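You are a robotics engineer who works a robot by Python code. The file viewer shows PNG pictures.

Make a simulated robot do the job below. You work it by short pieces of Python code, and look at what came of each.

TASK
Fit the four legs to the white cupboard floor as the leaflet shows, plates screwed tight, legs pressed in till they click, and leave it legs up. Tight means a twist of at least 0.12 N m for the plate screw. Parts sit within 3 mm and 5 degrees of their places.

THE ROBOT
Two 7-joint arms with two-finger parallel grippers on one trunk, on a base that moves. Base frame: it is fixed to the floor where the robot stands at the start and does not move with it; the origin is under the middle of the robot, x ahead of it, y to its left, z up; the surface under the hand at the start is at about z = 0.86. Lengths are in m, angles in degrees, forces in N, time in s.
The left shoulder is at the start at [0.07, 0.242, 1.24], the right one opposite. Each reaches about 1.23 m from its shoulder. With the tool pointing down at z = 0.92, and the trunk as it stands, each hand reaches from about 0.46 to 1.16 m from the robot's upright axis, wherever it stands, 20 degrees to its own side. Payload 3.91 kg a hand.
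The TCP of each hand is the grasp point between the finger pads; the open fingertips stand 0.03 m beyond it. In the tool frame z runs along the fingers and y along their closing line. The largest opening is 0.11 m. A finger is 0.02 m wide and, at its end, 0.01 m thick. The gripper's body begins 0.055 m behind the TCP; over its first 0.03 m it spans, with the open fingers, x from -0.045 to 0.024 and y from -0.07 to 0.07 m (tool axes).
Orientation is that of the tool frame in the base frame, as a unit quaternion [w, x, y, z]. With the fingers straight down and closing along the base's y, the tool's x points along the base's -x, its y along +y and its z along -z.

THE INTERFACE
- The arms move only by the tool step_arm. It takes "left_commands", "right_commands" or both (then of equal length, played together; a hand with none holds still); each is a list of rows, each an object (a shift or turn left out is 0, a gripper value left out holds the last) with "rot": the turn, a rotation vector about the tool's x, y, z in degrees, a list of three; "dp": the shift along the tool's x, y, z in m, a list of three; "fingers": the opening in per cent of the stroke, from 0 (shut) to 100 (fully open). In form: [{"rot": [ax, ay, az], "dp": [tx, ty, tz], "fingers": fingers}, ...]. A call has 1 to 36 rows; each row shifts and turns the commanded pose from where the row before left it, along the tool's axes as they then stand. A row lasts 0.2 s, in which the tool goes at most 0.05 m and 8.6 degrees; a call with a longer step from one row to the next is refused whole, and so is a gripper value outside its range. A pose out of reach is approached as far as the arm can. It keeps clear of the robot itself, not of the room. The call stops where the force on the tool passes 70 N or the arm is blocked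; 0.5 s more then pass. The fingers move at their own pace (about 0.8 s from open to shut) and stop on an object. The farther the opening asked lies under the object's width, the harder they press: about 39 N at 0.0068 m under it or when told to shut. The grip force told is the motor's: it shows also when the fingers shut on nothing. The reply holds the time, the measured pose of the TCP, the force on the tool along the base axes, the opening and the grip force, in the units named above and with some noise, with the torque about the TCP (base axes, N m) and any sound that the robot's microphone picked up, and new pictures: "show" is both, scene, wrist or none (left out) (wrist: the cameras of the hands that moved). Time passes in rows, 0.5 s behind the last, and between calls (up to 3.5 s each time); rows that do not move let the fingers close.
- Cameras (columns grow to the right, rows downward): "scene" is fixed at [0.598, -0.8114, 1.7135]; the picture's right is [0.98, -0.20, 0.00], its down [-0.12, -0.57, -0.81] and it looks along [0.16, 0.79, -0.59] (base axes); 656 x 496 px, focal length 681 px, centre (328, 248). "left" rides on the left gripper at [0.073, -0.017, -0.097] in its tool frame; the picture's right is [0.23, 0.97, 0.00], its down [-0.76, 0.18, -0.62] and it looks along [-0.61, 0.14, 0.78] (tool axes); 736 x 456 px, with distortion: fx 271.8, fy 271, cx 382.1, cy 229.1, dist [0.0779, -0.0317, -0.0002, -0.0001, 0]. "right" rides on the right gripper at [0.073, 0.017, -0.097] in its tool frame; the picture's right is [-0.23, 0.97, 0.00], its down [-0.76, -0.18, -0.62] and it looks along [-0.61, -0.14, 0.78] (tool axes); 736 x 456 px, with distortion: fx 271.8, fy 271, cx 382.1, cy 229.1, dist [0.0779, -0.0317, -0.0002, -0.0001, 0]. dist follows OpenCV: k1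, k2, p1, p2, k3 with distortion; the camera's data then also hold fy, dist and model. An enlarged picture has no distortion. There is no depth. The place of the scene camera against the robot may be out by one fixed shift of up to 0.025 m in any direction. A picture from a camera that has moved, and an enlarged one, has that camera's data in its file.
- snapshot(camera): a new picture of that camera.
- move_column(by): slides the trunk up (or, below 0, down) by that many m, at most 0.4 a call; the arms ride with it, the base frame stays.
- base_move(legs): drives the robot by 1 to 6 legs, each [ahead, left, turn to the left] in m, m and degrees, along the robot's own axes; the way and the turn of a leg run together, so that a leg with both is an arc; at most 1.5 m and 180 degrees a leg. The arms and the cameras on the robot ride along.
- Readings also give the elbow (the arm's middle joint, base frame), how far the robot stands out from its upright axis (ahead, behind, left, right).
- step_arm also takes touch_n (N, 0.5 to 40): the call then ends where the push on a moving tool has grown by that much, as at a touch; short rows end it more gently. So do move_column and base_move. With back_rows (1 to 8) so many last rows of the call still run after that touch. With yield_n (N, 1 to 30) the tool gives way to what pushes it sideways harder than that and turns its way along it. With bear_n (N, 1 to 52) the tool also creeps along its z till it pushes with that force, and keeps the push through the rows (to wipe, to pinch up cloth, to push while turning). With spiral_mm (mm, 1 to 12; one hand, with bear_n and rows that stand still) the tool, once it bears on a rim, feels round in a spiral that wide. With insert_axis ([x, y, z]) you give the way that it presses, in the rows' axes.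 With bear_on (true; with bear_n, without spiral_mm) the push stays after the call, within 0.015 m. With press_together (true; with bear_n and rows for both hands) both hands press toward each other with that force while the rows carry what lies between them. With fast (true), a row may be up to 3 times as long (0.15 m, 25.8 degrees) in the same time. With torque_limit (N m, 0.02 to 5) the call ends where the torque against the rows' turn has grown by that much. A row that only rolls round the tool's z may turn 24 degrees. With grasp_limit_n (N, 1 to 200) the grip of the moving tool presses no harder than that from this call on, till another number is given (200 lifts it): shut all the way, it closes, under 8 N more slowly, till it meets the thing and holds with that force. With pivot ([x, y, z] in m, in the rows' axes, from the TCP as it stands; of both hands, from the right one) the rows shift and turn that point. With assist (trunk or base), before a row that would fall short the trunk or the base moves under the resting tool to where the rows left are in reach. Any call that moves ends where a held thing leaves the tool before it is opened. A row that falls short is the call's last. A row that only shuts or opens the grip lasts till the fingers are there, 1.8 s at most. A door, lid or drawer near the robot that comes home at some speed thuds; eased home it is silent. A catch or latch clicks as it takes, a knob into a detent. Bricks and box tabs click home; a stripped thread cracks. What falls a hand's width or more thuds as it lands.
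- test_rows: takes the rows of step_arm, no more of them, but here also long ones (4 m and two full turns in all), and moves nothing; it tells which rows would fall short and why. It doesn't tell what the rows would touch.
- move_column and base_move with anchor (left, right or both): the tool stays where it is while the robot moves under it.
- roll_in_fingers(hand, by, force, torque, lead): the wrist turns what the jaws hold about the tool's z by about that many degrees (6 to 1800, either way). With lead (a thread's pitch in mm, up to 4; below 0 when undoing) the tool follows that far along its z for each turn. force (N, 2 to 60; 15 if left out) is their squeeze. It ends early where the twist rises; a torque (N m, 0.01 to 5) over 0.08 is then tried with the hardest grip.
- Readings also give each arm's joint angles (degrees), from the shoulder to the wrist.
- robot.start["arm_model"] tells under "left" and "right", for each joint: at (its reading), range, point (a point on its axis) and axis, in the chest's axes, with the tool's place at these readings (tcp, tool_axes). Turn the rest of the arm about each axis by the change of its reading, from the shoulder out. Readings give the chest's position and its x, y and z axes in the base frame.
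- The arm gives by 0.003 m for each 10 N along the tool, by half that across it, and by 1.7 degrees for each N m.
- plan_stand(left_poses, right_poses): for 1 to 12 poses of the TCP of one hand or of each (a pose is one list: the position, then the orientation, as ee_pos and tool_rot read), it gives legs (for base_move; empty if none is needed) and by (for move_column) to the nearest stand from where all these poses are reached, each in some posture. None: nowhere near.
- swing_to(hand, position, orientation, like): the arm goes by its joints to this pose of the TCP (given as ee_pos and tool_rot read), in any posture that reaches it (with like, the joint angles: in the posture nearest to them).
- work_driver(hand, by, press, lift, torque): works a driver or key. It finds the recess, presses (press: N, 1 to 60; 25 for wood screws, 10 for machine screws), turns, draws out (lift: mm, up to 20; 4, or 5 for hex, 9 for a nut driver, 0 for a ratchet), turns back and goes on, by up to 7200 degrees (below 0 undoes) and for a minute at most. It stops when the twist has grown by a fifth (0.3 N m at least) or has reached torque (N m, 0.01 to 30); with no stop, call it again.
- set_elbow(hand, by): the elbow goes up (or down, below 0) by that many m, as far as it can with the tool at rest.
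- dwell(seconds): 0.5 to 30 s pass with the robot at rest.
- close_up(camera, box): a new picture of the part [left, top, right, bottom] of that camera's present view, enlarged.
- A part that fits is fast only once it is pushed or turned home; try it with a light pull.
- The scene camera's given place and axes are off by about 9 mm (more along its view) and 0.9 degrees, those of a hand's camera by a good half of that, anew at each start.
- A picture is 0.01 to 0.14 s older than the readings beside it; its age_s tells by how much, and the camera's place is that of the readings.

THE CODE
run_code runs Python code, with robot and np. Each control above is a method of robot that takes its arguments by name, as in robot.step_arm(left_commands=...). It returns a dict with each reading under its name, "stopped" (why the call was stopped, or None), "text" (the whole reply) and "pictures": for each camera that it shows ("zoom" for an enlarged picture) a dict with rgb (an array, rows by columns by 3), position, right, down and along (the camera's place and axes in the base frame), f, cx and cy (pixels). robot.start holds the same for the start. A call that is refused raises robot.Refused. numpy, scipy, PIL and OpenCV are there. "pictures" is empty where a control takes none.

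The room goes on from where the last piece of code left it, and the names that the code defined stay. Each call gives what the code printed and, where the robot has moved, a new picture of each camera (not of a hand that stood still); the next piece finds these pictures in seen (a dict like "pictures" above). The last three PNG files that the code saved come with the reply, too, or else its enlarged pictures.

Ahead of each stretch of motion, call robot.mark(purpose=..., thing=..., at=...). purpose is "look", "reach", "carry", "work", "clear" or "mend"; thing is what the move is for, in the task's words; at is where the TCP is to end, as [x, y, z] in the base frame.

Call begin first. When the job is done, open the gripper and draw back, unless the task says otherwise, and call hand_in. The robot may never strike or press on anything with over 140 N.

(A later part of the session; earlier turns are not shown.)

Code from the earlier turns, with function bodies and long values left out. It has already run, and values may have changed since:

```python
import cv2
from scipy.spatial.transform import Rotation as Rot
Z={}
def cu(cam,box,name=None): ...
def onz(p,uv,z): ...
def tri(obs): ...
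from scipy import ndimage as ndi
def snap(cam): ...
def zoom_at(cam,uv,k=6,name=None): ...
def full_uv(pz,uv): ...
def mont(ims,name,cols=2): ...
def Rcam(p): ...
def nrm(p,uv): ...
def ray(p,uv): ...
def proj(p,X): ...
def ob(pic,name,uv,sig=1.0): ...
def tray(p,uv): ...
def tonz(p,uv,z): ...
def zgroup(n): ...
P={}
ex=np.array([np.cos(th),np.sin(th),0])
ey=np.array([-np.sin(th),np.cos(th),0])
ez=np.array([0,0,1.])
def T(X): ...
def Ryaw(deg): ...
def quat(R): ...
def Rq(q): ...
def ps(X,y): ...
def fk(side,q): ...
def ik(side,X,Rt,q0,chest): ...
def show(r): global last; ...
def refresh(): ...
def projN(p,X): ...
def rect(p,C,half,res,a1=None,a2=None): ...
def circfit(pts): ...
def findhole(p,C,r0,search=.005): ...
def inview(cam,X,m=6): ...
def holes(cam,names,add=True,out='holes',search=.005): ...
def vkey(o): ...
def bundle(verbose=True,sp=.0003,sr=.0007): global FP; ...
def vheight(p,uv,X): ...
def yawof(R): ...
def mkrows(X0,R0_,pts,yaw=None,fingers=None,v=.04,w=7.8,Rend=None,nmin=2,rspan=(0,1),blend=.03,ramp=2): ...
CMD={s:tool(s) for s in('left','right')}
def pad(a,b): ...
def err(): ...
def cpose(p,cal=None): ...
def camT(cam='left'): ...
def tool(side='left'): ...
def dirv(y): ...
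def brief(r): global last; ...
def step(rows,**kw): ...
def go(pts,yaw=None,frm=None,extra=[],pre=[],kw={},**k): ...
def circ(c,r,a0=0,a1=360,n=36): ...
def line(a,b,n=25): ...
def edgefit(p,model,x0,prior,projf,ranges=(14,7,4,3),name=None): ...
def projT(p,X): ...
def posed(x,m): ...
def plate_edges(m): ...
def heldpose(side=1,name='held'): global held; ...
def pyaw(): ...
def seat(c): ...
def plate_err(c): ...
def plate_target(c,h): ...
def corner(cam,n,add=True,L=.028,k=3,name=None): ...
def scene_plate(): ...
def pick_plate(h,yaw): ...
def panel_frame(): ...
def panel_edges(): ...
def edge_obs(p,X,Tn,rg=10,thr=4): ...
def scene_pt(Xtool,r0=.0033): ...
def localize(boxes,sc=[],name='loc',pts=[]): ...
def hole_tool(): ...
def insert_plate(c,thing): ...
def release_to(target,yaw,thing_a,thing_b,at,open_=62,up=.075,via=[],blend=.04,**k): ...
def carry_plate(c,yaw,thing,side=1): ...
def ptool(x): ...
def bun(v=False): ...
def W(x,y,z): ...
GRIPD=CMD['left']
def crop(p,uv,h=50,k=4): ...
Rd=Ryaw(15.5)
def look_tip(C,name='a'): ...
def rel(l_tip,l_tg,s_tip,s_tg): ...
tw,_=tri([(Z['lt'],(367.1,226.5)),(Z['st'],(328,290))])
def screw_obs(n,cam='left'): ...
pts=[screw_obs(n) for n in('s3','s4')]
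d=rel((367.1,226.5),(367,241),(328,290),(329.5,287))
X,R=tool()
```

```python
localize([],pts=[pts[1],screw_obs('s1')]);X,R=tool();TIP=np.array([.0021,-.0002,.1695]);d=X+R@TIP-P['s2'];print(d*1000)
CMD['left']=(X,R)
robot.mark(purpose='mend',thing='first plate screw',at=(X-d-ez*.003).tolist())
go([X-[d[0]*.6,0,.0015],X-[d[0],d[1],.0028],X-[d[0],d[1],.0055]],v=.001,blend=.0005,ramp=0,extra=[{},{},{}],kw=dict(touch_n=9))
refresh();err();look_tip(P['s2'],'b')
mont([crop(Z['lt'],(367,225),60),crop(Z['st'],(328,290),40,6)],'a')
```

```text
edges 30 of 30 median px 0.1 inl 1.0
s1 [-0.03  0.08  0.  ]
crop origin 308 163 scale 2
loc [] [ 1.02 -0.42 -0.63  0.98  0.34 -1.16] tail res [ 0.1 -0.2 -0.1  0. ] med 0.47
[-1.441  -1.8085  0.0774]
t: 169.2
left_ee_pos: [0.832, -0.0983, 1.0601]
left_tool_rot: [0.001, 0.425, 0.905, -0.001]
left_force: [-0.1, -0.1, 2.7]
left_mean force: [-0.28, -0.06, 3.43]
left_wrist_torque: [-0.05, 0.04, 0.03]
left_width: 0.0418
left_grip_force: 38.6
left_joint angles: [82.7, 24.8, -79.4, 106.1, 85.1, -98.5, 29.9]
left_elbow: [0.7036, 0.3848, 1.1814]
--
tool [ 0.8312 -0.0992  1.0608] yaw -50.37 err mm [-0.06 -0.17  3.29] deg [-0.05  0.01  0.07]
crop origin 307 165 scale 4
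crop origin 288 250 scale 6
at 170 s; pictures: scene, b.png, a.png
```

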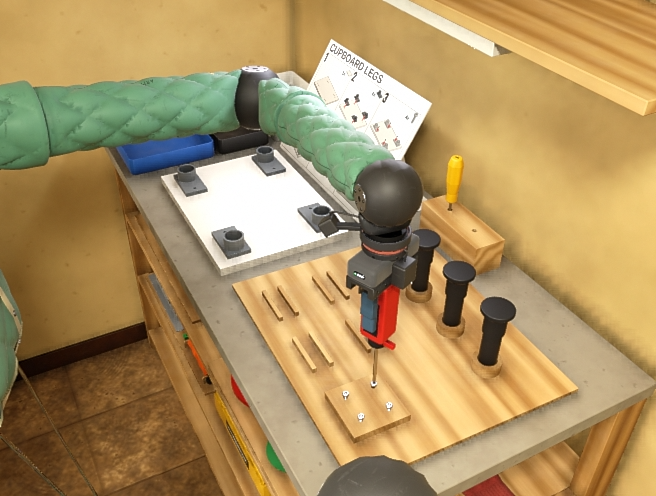

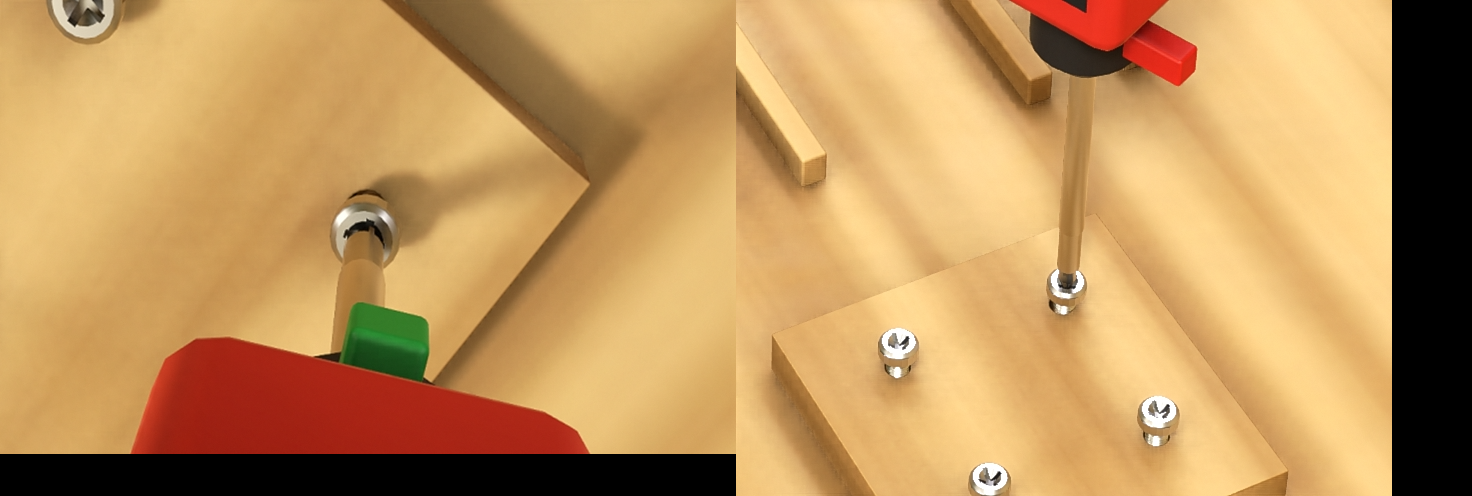

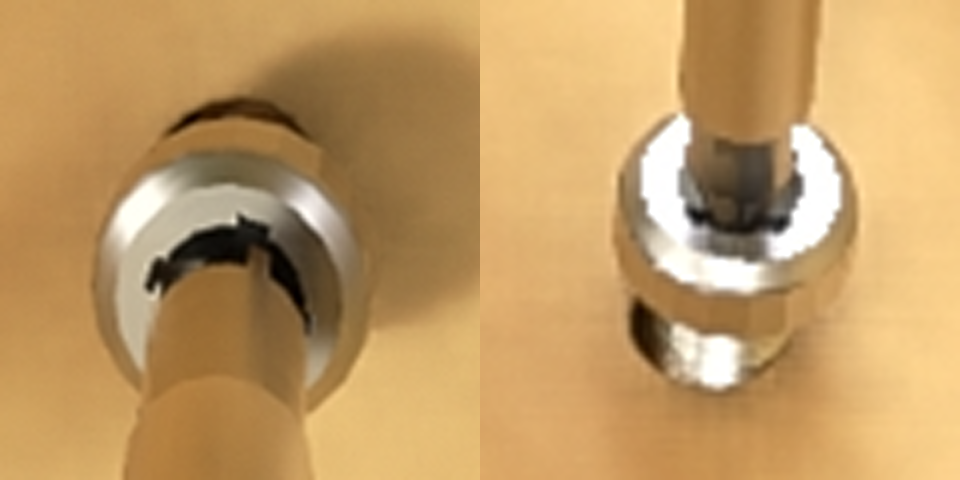

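```python
X=CMD['left'][0]
robot.mark(purpose='carry',thing='first plate screw',at=(P['C3']+ez*.2).tolist())
go([X+[-.0006,0,.004],X+[-.0006,0,.04]],v=.008,blend=.001,ramp=2)
refresh();err();look_tip(P['s2']+ez*.015,'b')
```

```text
t: 171.5
left_ee_pos: [0.8316, -0.0992, 1.0975]
left_tool_rot: [0.002, 0.426, 0.905, 0.0]
left_force: [0.7, 0.0, -3.2]
left_wrist_torque: [0.0, 0.04, -0.01]
left_width: 0.0418
left_grip_force: 39.1
left_joint angles: [84.6, 24.5, -77.6, 106.1, 87.5, -100.7, 30.3]
left_elbow: [0.7062, 0.385, 1.2007]
--
tool [ 0.8314 -0.0991  1.098 ] yaw -50.48 err mm [ 0.66 -0.07  0.52] deg [ 0.07 -0.11 -0.05]
at 172 s; pictures: scene, left, b.png
```

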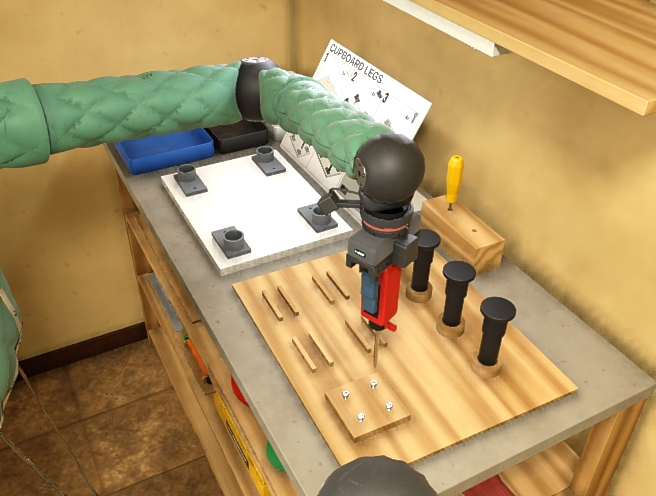

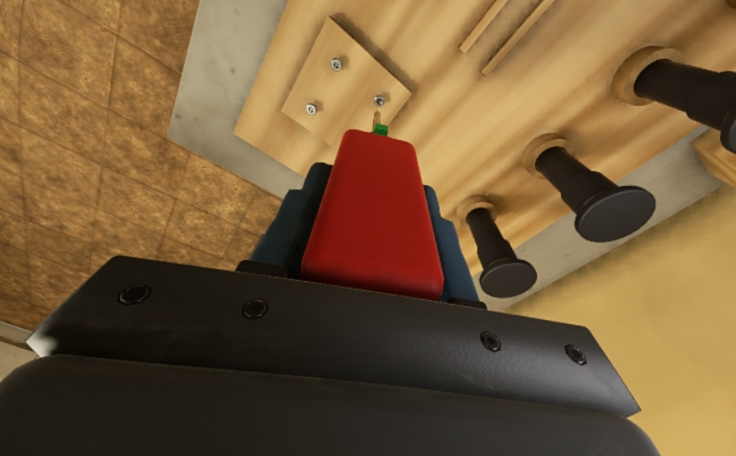

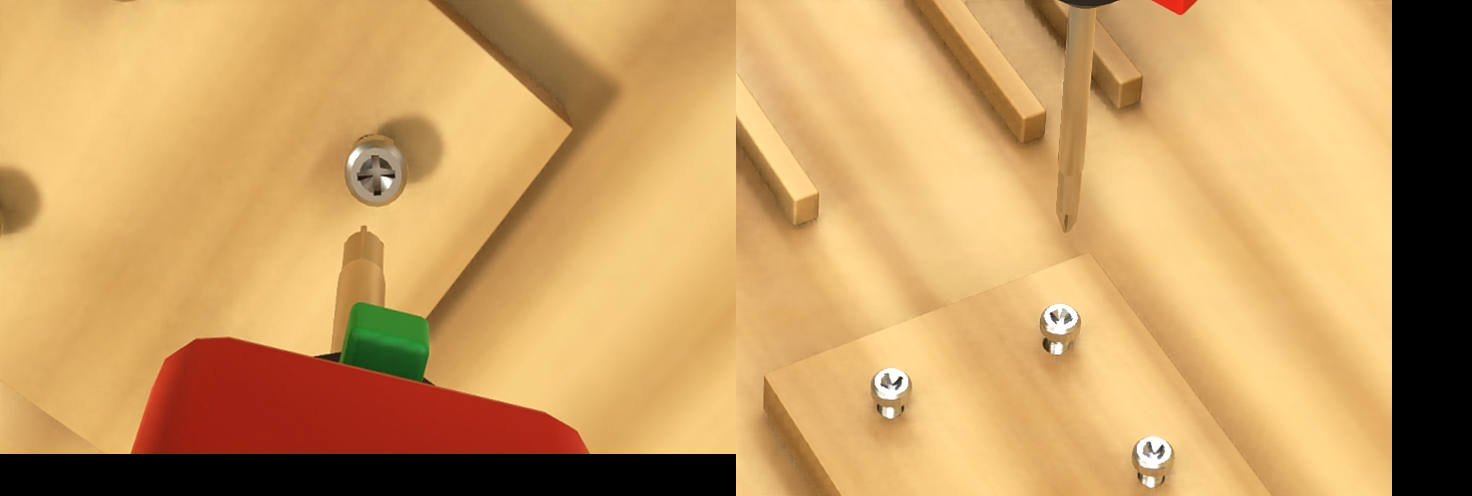

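```python
robot.mark(purpose='mend',thing='electric driver',at=GRIPD[0].tolist())
Xt=np.r_[(P['ehole']-Rd@TIP)[:2],1.108]
go([W(.88,-.098,1.112),W(1.07,-.098,1.113),Xt],15.5,blend=.045,rspan=(0,.6))
refresh();err();look_tip(P['ehole'],'b')
```

```text
t: 175.9
left_ee_pos: [1.1236, 0.2235, 1.1074]
left_tool_rot: [0.0, -0.135, 0.991, 0.001]
left_force: [-0.9, -0.1, -3.0]
left_wrist_torque: [-0.02, -0.01, -0.01]
left_width: 0.0418
left_grip_force: 39.0
left_joint angles: [87.7, 32.8, -77.1, 65.4, 83.0, -99.3, 47.4]
left_elbow: [0.6749, 0.4552, 1.2278]
--
tool [1.1231 0.2235 1.1065] yaw 15.62 err mm [ 0.03 -0.75 -1.5 ] deg [ 0.14 -0.1   0.12]
at 176 s; pictures: scene, left, b.png
```

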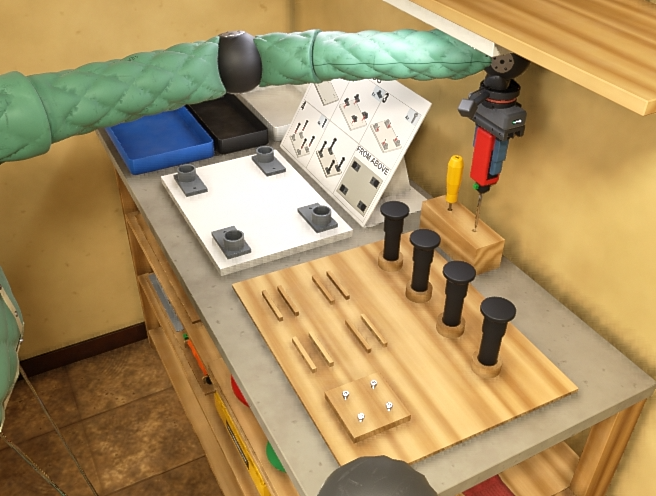

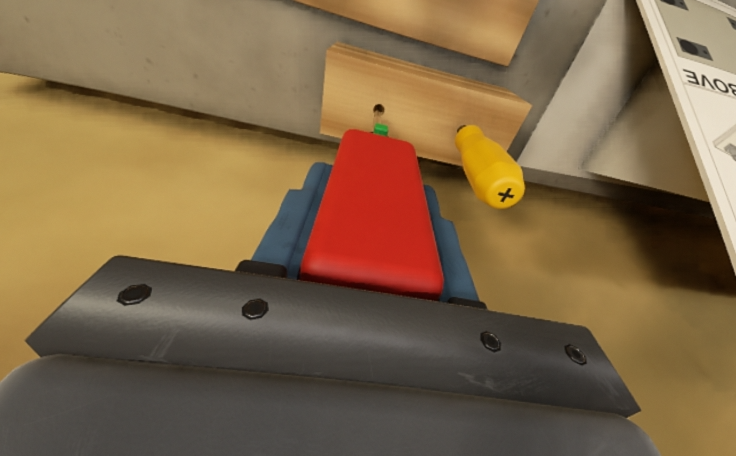

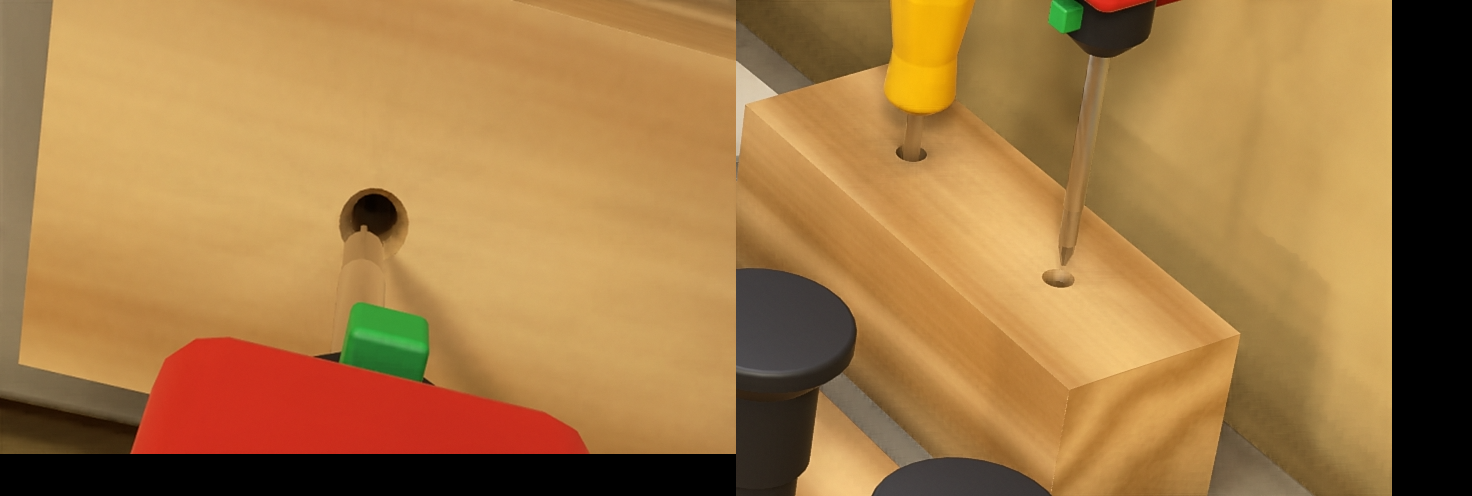

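```python
d=rel((364.5,227),(374,222),(327,265),(322,278));X=CMD['left'][0]
go([X-[d[0],d[1],.006],np.r_[(X-d)[:2],1.0355]],v=.005,blend=.002,ramp=1,extra=[{},{}],kw=dict(touch_n=5))
refresh();err();cu('scene',[430,130,540,245],'b');
```

```text
tip-target mm [-0.07 -1.75  6.53] target [1.1216 0.2246 0.9301] [0.0003 0.0003] [0.0001 0.0001] tip in tool [ 0.0021 -0.0005  0.1699]
t: 179.7
left_ee_pos: [1.1244, 0.2261, 1.0372]
left_tool_rot: [-0.002, -0.136, 0.991, 0.001]
left_force: [-1.8, -0.4, -3.2]
left_mean force: [-1.78, -0.43, -2.29]
left_wrist_torque: [-0.07, 0.21, -0.01]
left_width: 0.0418
left_grip_force: 39.0
left_joint angles: [83.6, 33.0, -78.0, 65.4, 81.5, -95.2, 47.1]
left_elbow: [0.6738, 0.456, 1.1955]
--
tool [1.1235 0.2252 1.036 ] yaw 15.59 err mm [ 0.34 -0.77  0.55] deg [0.01 0.22 0.09]
at 180 s; pictures: scene, left, b.png
```

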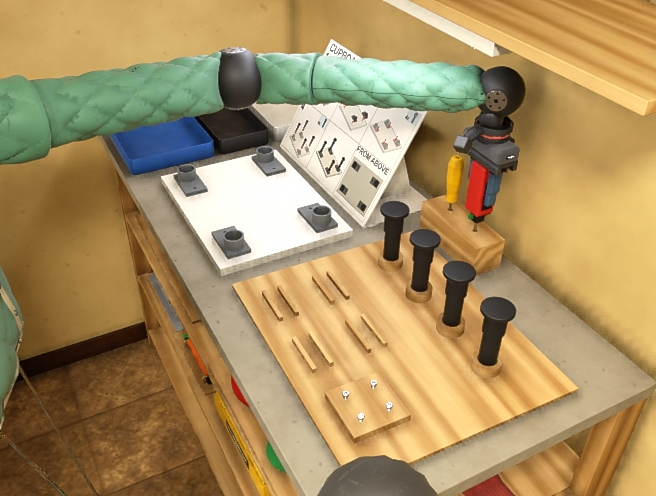

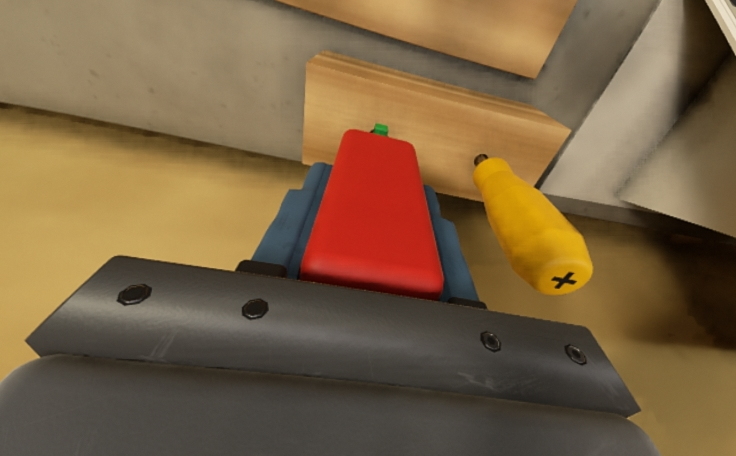

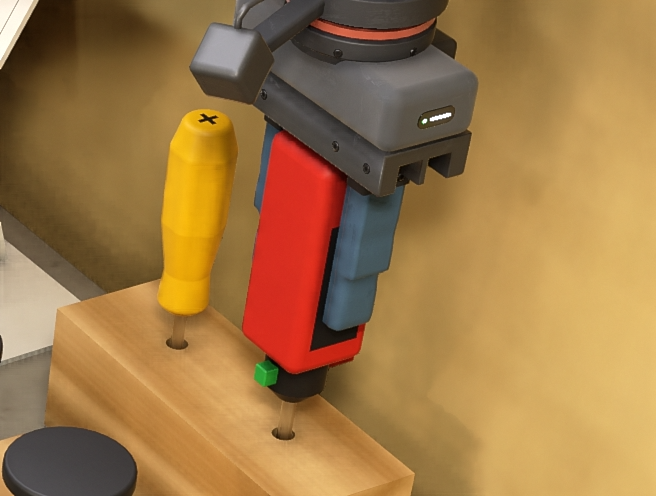

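```python
def leave_driver(pts,yaw,thing,at,fing):
    X=CMD['left'][0]
    robot.mark(purpose='clear',thing='electric driver',at=X.tolist())
    step([{'dp':[0,0,.001]},{'fingers':60}])
    assert last['left_width']>.06
    robot.mark(purpose='reach',thing=thing,at=list(map(float,at)))
    rows,_,_=mkrows(*CMD['left'],[X-ex*.03+ez*.034]+pts,yaw,blend=.04)
    Xc,Rc=CMD['left']
    for w in rows:
        if Xc@ex<1.08: w['fingers']=fing;break
        Xc=Xc+Rc@np.array(w['dp'])
    step(rows)
leave_driver([W(.88,-.13,1.07),P['s2']+ez*.09,P['s2']+ez*.05],15.5,'first plate screw',P['s2']+ez*.022,24)
refresh();err()
Z['lt']=zoom_at('left',(375,160),4);Z['st']=zoom_at('scene',inview('scene',P['s2']+ez*.012),6);mont([Z['lt']['rgb'],Z['st']['rgb']],'a')
```

```text
t: 181.1
left_ee_pos: [1.1237, 0.2258, 1.0358]
left_tool_rot: [0.002, -0.135, 0.991, 0.0]
left_force: [-0.3, 0.2, 0.0]
left_wrist_torque: [0.03, 0.02, 0.01]
left_width: 0.0661
left_grip_force: 0.0
left_joint angles: [83.5, 33.2, -77.9, 65.8, 81.3, -94.8, 47.2]
left_elbow: [0.6688, 0.4577, 1.1942]
--
t: 184.9
left_ee_pos: [0.8299, -0.0985, 0.9453]
left_tool_rot: [0.0, -0.136, 0.991, 0.002]
left_force: [-0.1, 0.1, 0.3]
left_wrist_torque: [0.0, -0.02, 0.02]
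left_width: 0.0269
left_grip_force: 0.0
left_joint angles: [75.1, 24.9, -83.0, 105.1, 76.9, -94.0, 94.4]
left_elbow: [0.6903, 0.3861, 1.1176]
--
tool [ 0.8289 -0.0981  0.9443] yaw 15.56 err mm [-1.44 -0.06  0.94] deg [0.19 0.08 0.06]
at 185 s; pictures: scene, left, a.png
```

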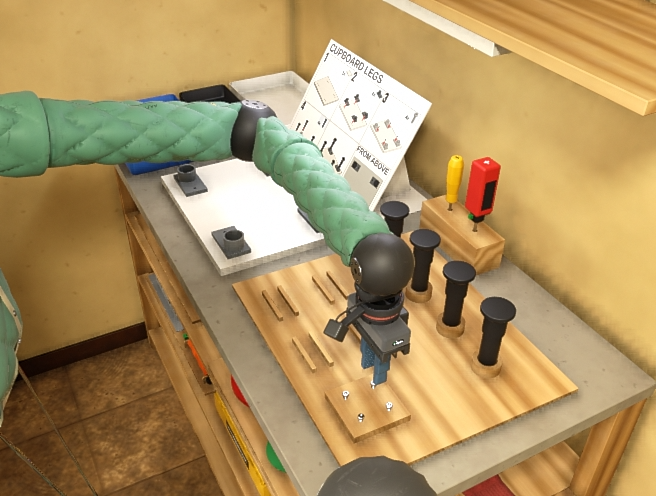

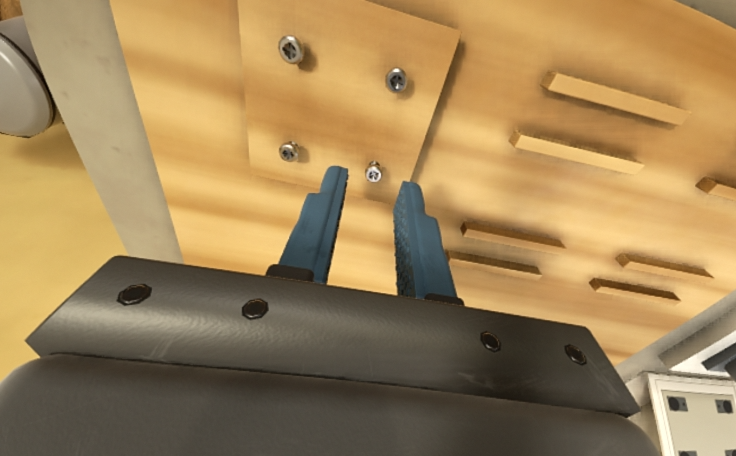

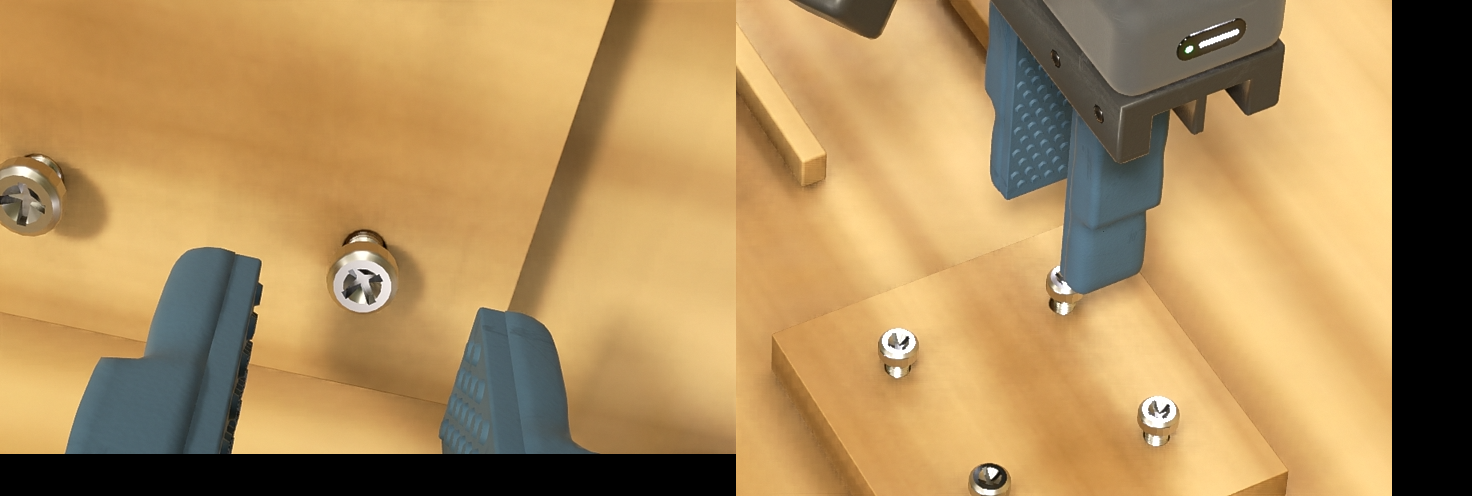

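```python
def crop(p,uv,h=50,k=4,v=False):
    u,w=int(round(uv[0])),int(round(uv[1]));im=np.pad(p['rgb'],((h,h),(h,h),(0,0)))[w:w+2*h,u:u+2*h]
    if v: print('crop origin',u-h,w-h,'scale',k)
    return cv2.resize(im,None,fx=k,fy=k,interpolation=cv2.INTER_CUBIC)
screw_obs.ims=[]
pts=[screw_obs(n) for n in('s1','s3','s4')];localize([],pts=pts);err()
p,uv,_=screw_obs('s2');mont(screw_obs.ims,'a',4)
head=onz(p,uv,P['s2'][2]);print((head-P['s2'])*1000,T(head-P['s2'])*1000)
print('head side bottom',vheight(Z['st'],(421,425),P['s3']-np.array([.0018,.0052,0])),'chamfer',vheight(Z['st'],(422,419),P['s3']-np.array([.0018,.0052,0])))
```

```text
edges 30 of 30 median px 0.09 inl 1.0
s1 [-0.61  0.73  0.  ]
edges 27 of 30 median px 0.49 inl 0.74
s3 [-2.24  1.07  0.  ]
edges 18 of 30 median px 0.88 inl 0.67
s4 [-1.72  0.71  0.  ]
loc [] [-1.03  1.42 -0.37 -0.51  0.18 -0.53] tail res [  0.9 -10.3  -4.5  -0.4  -0.5   0.8] med 0.39
tool [ 0.8302 -0.0986  0.9455] yaw 15.59 err mm [-0.12 -0.5   2.15] deg [0.19 0.05 0.09]
edges 30 of 30 median px 0.06 inl 1.0
s2 [2.22 0.93 0.  ]
[2.2153 0.9304 0.    ] [2.3859 0.2837 0.    ]
head side bottom 0.8935547971515783 chamfer 0.8959035399456121
at 185 s; pictures: a.png
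```

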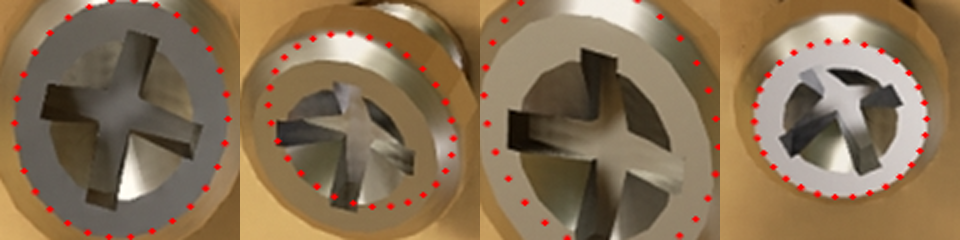

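```python
def hough(p,C,radii,search=.004,res=.0001,sat=3.):
    im,G=rect(p,C,max(radii)+search+.0005,res);g=ndi.gaussian_filter(im.astype(float),(1,1,0))
    gy,gx=np.gradient(g,axis=(0,1));n=g.shape[0]//2;m=int(search/res);S=np.zeros((2*m+1,2*m+1))
    for a in np.linspace(0,2*np.pi,72,endpoint=False):
        c,s=np.cos(a),np.sin(a);rad=np.linalg.norm(gx*c+gy*s,axis=2);tan=np.linalg.norm(-gx*s+gy*c,axis=2);e=np.maximum(rad-1.5*tan,0);e=e/(e+sat)
        for r in radii:
            dx,dy=int(round(r/res*c)),int(round(r/res*s));S+=e[n+dy-m:n+dy+m+1,n+dx-m:n+dx+m+1]
    S=ndi.gaussian_filter(S,.7);i=np.unravel_index(S.argmax(),S.shape);return G[n-m+i[0],n-m+i[1]],S.max()/72/len(radii)
def screw_obs(n,cam='left',C=None):
    C0=P[n] if C is None else C;p=zoom_at(cam,inview(cam,C0),6);C,sc=hough(p,C0,[.0043,.003])
    im=p['rgb'].copy()
    for r in(.0043,.003):
        for u in projN(p,circ(C,r,n=20)[0]): cv2.circle(im,(int(u[0]*8),int(u[1]*8)),6,(255,0,0),-1,cv2.LINE_AA,3)
    print(n,((C-C0)*1000).round(2),round(sc,2));screw_obs.ims.append(crop(dict(rgb=im),projN(p,C),80,2));return p,projN(p,C),C0
screw_obs.ims=[]
pts=[screw_obs(n) for n in('s1','s3','s4')];localize([],pts=pts);err()
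p,uv,_=screw_obs('s2');mont(screw_obs.ims+[crop(Z['st'],(422,420),32,5,True)],'a',5)
head=onz(p,uv,P['s2'][2]);print((head-P['s2'])*1000,T(head-P['s2'])*1000)
```

```text
s1 [0.9 0.4 0. ] 0.58
s3 [1.5 0.3 0. ] 0.55
s4 [1.  0.1 0. ] 0.66
loc [] [-0.94  0.16 -0.05 -0.41 -0.03  0.03] tail res [ 0.2  0.2 -0.3 -1.2 -0.1  0.3] med 0.24
tool [ 0.8295 -0.0989  0.9445] yaw 15.56 err mm [-0.87 -0.83  1.1 ] deg [0.2  0.06 0.06]
s2 [1.  0.4 0. ] 0.72
crop origin 390 388 scale 5
[1.  0.4 0. ] [1.0715 0.1089 0.    ]
at 185 s; pictures: a.png
```

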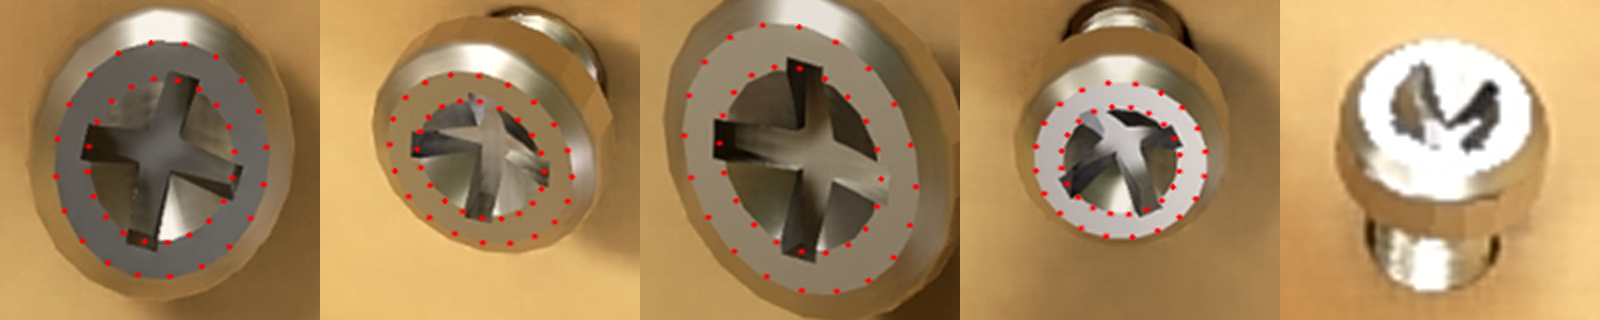

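```python
HZ=.0225
def pick_screw(head,Rg,thing,at):
    X,R=tool();C=CMD['left'][0];Xe=np.r_[X[:2],(X[2]+C[2]+last['left_ee_pos'][2])/3]
    go([head-Rg[:,2]*HZ],None,frm=(Xe,CMD['left'][1]),Rend=Rg,v=.012,extra=[{},{'fingers':0}],kw=dict(grasp_limit_n=20))
    assert .007<last['left_width']<.013
    robot.mark(purpose='carry',thing=thing,at=list(map(float,at)))
Rg=Rot.from_rotvec(ey*np.radians(2.5)).as_matrix()@Rd
pick_screw(head,Rg,'first plate screw',P['C3']+ez*.045)
X=CMD['left'][0]
go([X-Rg[:,2]*.03],v=.012)
refresh();err()
Z['lt']=zoom_at('left',(375,170),5);Z['st']=zoom_at('scene',inview('scene',P['s2']+ez*.012),6);mont([Z['lt']['rgb'],Z['st']['rgb']],'a')
```

```text
t: 187.5
left_ee_pos: [0.833, -0.0969, 0.9144]
left_tool_rot: [-0.022, -0.136, 0.99, -0.001]
left_force: [-0.4, 0.2, 0.0]
left_mean force: [-0.1, 0.18, -0.18]
left_wrist_torque: [0.04, 0.01, -0.03]
left_width: 0.0101
left_grip_force: 20.4
left_joint angles: [73.0, 24.9, -83.2, 103.3, 77.0, -92.7, 92.7]
left_elbow: [0.6852, 0.3878, 1.0962]
--
t: 188.6
left_ee_pos: [0.835, -0.0967, 0.945]
left_tool_rot: [-0.022, -0.136, 0.99, -0.002]
left_force: [0.6, 0.2, -0.4]
left_wrist_torque: [0.02, 0.02, 0.01]
left_width: 0.01
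left_grip_force: 20.9
left_joint angles: [74.4, 24.8, -81.7, 103.8, 78.7, -94.5, 93.0]
left_elbow: [0.6876, 0.389, 1.1071]
--
tool [ 0.8343 -0.098   0.9444] yaw 15.51 err mm [ 0.73 -0.96 -1.42] deg [ 0.23 -0.08  0.01]
at 189 s; pictures: scene, left, a.png
```

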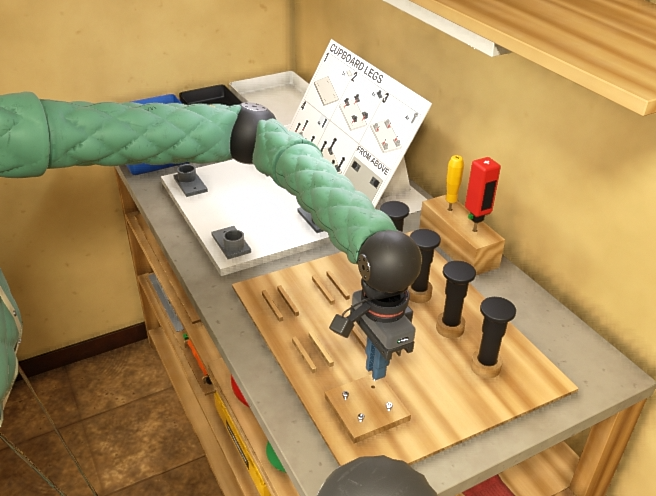

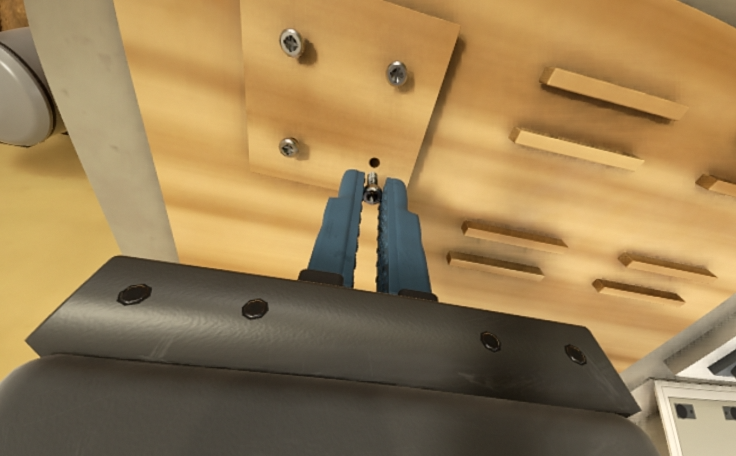

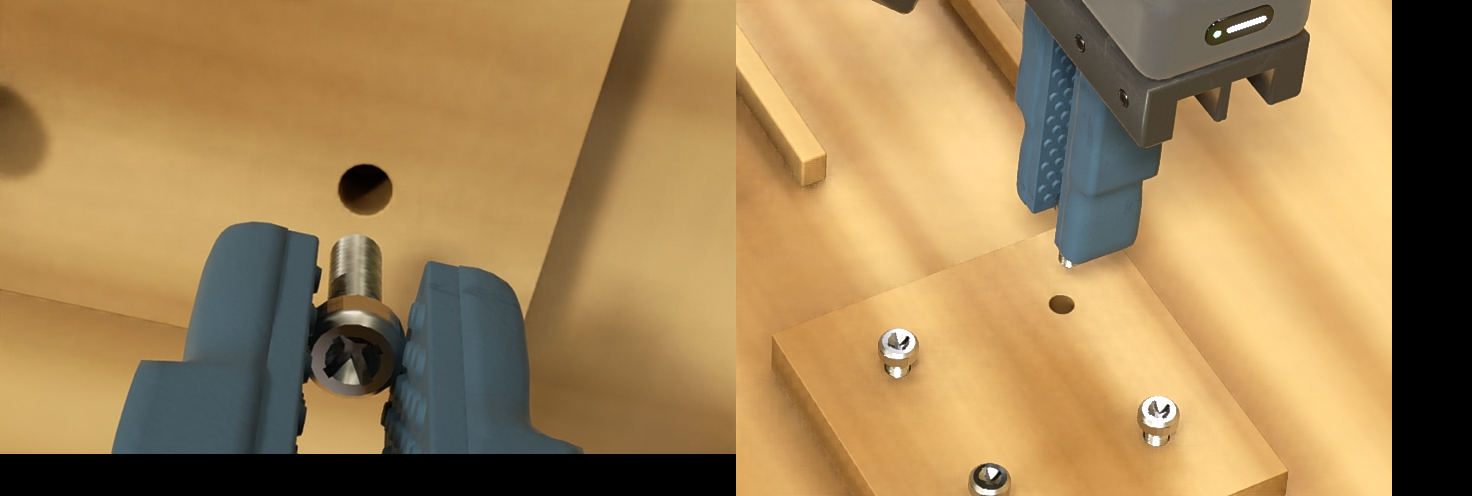

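```python
screw_obs.ims=[];localize([],pts=[screw_obs(n) for n in('s1','s3','s4')]);X,R=tool()
tw,e=tri([(Z['lt'],(356,253)),(Z['st'],(330,261))]);print(e,'tip in tool',R.T@(tw-X),'head',tonz(Z['lt'],(353,362),HZ))
for z in(.042,.043,.044,.045): print(tonz(Z['lt'],(356,253),z))
# plate holes as they lie now
for c in 'ABCD':
    P['p'+c]=P[c+'3']+ez*.009
ims=[]
for c in 'AB':
    H=P['p'+c];p=zoom_at('scene',inview('scene',H),6);C,s=hough(p,H,[.00357],.003);print(c,((C-H)*1000).round(2),s)
ST=tonz(Z['lt'],(356,253),float(np.clip((R.T@(tw-X))[2],.042,.046)))
def carry_screw(c,pre=[]):
    Xt=P['p'+c]+ez*.009-Rd@ST;X=CMD['left'][0]
    go(pre+[np.r_[X[:2],.985],np.r_[Xt[:2],.985],Xt],15.5,blend=.025)
    refresh();err()
    Z['lt']=zoom_at('left',(375,170),5);Z['st']=zoom_at('scene',inview('scene',P['p'+c]+ez*.012),6);mont([Z['lt']['rgb'],Z['st']['rgb']],'a')
carry_screw('C')
```

```text
s1 [ 0.4 -0.8  0. ] 0.53
s3 [ 0.2 -0.5  0. ] 0.54
s4 [ 0.4 -0.5  0. ] 0.69
loc [] [ 0.82  0.52 -0.49  1.57 -0.17  0.28] tail res [ 0.4  0.6 -0.5 -0.3  0.  -0.3] med 0.54
[0.0003 0.0003] tip in tool [ 0.0014 -0.0006  0.0443] head [-0.      0.0001  0.0225]
[ 0.0023 -0.0008  0.042 ]
[ 0.0018 -0.0007  0.043 ]
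[ 0.0012 -0.0006  0.044 ]
[ 0.0007 -0.0005  0.045 ]
A [-0.1  1.   0. ] 0.4469645014812522
B [0.4 1.1 0. ] 0.8275705415441574
t: 193.1
left_ee_pos: [0.8265, 0.4273, 0.9398]
left_tool_rot: [-0.001, -0.134, 0.991, 0.001]
left_force: [-1.0, -0.7, 0.1]
left_wrist_torque: [0.01, -0.01, 0.01]
left_width: 0.01
left_grip_force: 20.7
left_joint angles: [71.3, 71.5, -78.9, 108.2, 82.1, -85.4, 51.9]
left_elbow: [0.3962, 0.6934, 1.1819]
--
tool [0.8259 0.4273 0.9402] yaw 15.4 err mm [ 2.11 -0.82 -0.6 ] deg [ 0.17  0.01 -0.1 ]
at 193 s; pictures: scene, left, a.png
```

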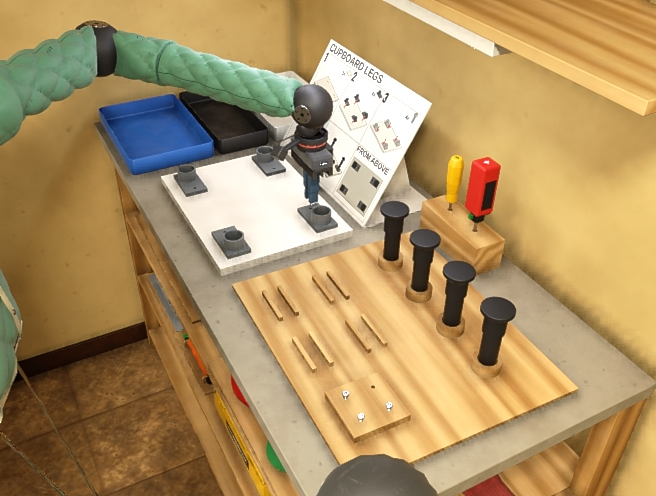

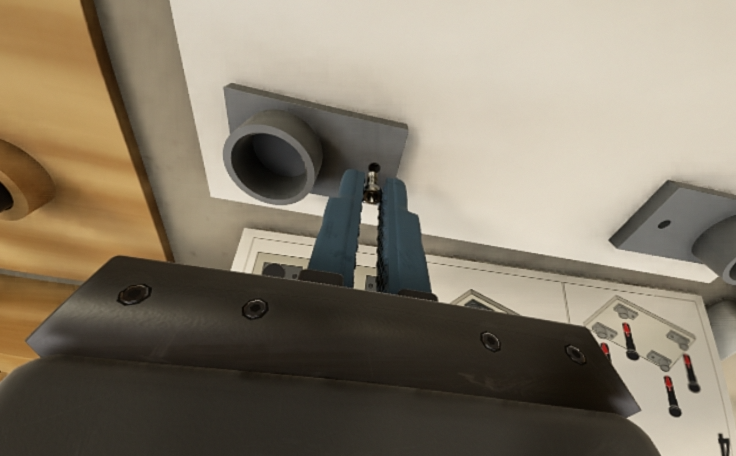

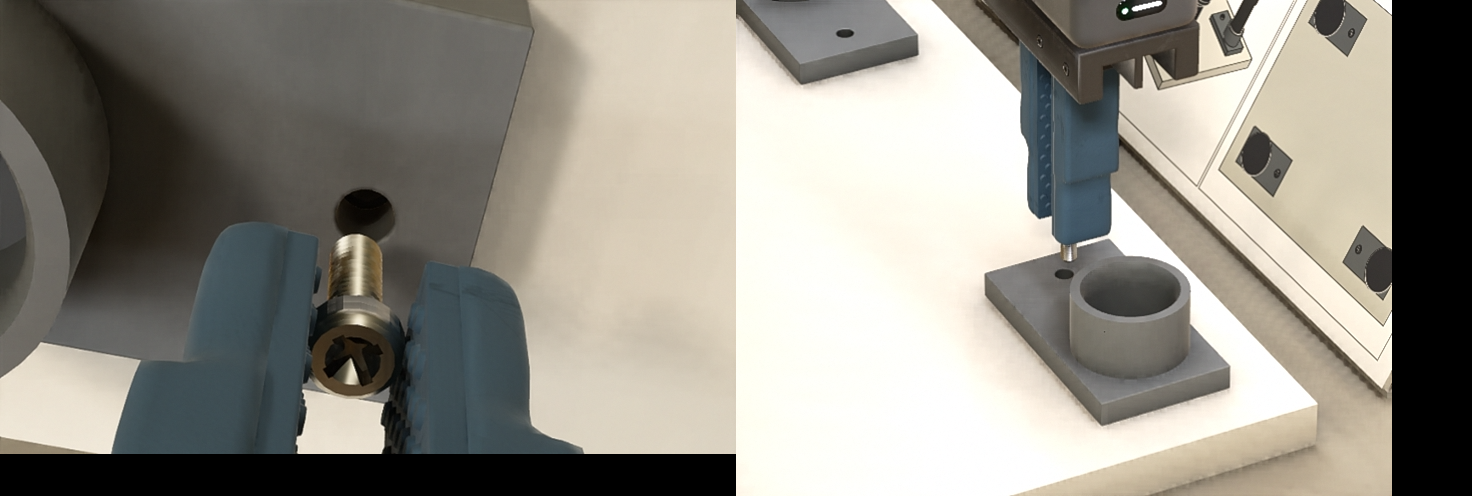

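```python
BXC=[[150,0,330,215],[400,170,736,300]]
localize(BXC,name='loc');err()
d=rel((356,253),(365,215),(333,258.5),(328,274))
p=zoom_at('left',(373,180),6,'ls');k=3
def ov(p,uv,h,k,ptsets):
    im=crop(p,uv,h,k,True);o=np.round(uv)-h
    for pts,col in ptsets:
        for u in pts: cv2.circle(im,tuple(int(v) for v in ((u-o+.5)*k-.5)*8),8,col,-1,cv2.LINE_AA,3)
    return im
X,R=tool()
a=ov(p,(368,232),120,3,[(projT(p,circ([0,.0001,HZ],.0043)[0]),(255,0,0)),(projT(p,circ([0,0,.0443],.003)[0]),(0,255,0)),(projT(p,circ([0,0,.027],.0055)[0]),(0,255,255))])
b=ov(Z['st'],(331,262),30,12,[(projN(Z['st'],circ(ST,.003)[0]@R.T+X),(255,0,0))])
mont([a,b],'a')
```

```text
loc [54, 73] [ 0.44  0.01 -0.15  0.63  1.    0.7 ] tail res [] med 0.01
tool [0.8255 0.4277 0.9403] yaw 15.4 err mm [ 1.71 -0.4  -0.53] deg [ 0.22  0.08 -0.1 ]
tip-target mm [ 1.88 -0.03  6.57] target [0.8233 0.4273 0.8881] [0.0001 0.0001] [0. 0.] tip in tool [ 0.0005 -0.0005  0.0456]
crop origin 248 112 scale 3
crop origin 301 232 scale 12
at 193 s; pictures: loc.png, ls.png, a.png
```

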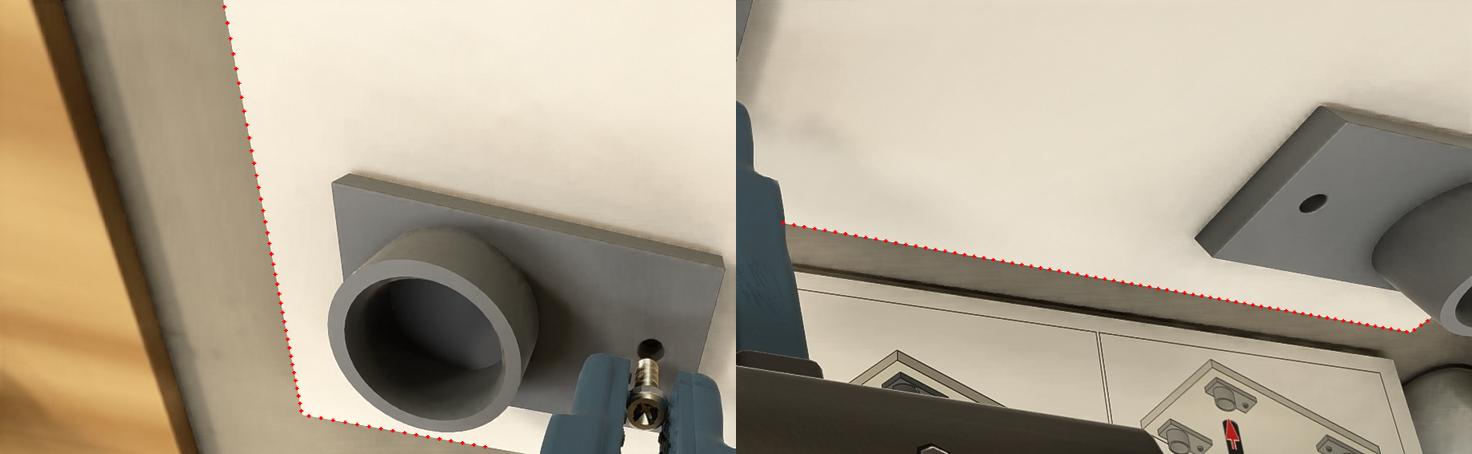

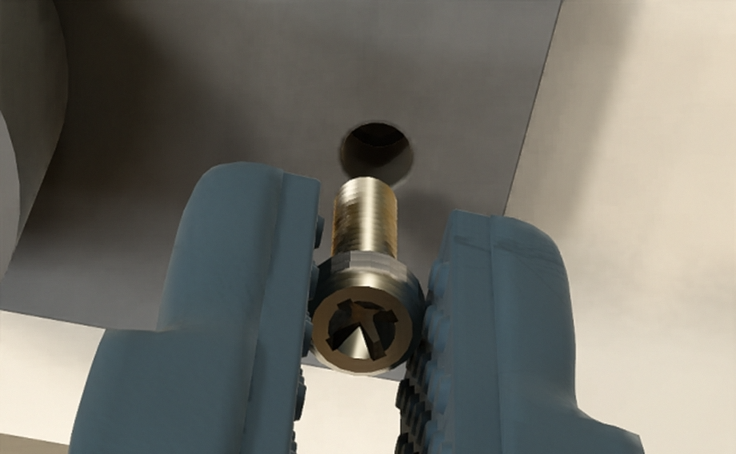

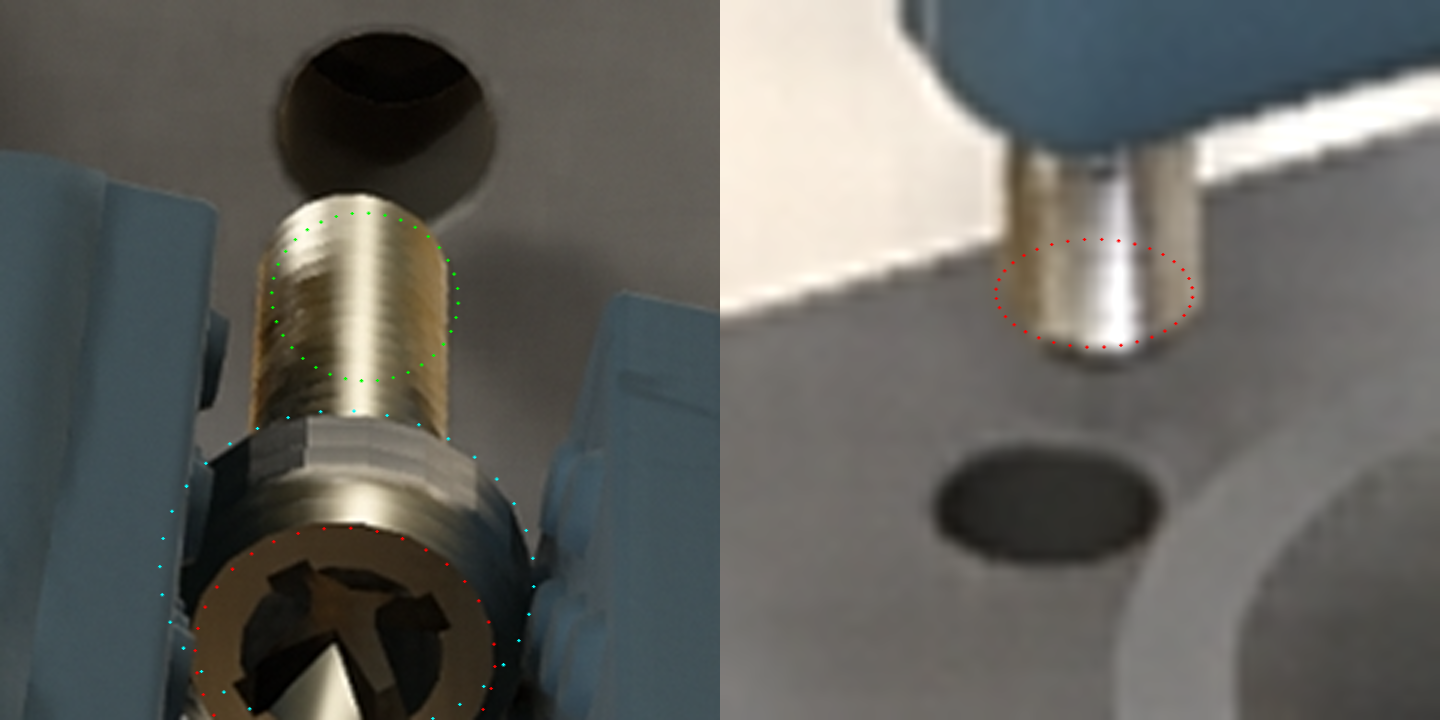

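```python
ST=np.array([.0005,-.0005,.0455])
def insert_screw(d):
    X=CMD['left'][0];z0=tool()[0][2]
    go([X-[d[0],d[1],.002],X-d-ez*.012],v=.0025,blend=.0008,ramp=1,extra=[{},{}],kw=dict(touch_n=4))
    refresh()
    if last['stopped']: CMD['left']=(np.r_[CMD['left'][0][:2],(tool()[0][2]+last['left_ee_pos'][2])/2],CMD['left'][1])
    return z0
z0=insert_screw(d);localize(BXC,name='loc');err();print('sank',(z0-tool()[0][2]-d[2])*1000)
def look_screw(c):
    Z['lt']=zoom_at('left',(375,170),5);Z['st']=zoom_at('scene',inview('scene',P['p'+c]+ez*.012),6);mont([Z['lt']['rgb'],Z['st']['rgb']],'a')
look_screw('C')
```

```text
t: 195.6
left_ee_pos: [0.8246, 0.4281, 0.9236]
left_tool_rot: [-0.001, -0.134, 0.991, 0.001]
left_force: [0.1, -0.3, 0.8]
left_wrist_torque: [0.02, 0.0, -0.03]
left_width: 0.01
left_grip_force: 21.0
left_joint angles: [70.0, 71.4, -79.2, 108.0, 81.2, -84.1, 51.9]
left_elbow: [0.395, 0.6924, 1.1736]
stopped in row 10 (left hand): the force on the tool changed by as much as was asked; the commanded pose now lies on the row's line, as far along as the tool got
--
loc [38, 72] [-0.21  0.16 -1.29  0.67 -0.16  1.12] tail res [] med 0.02
tool [0.8236 0.4275 0.9235] yaw 15.38 err mm [ 1.61 -0.57  0.5 ] deg [ 0.18  0.07 -0.12]
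sank 10.15285769756613
at 196 s; pictures: scene, left, loc.png, a.png
```

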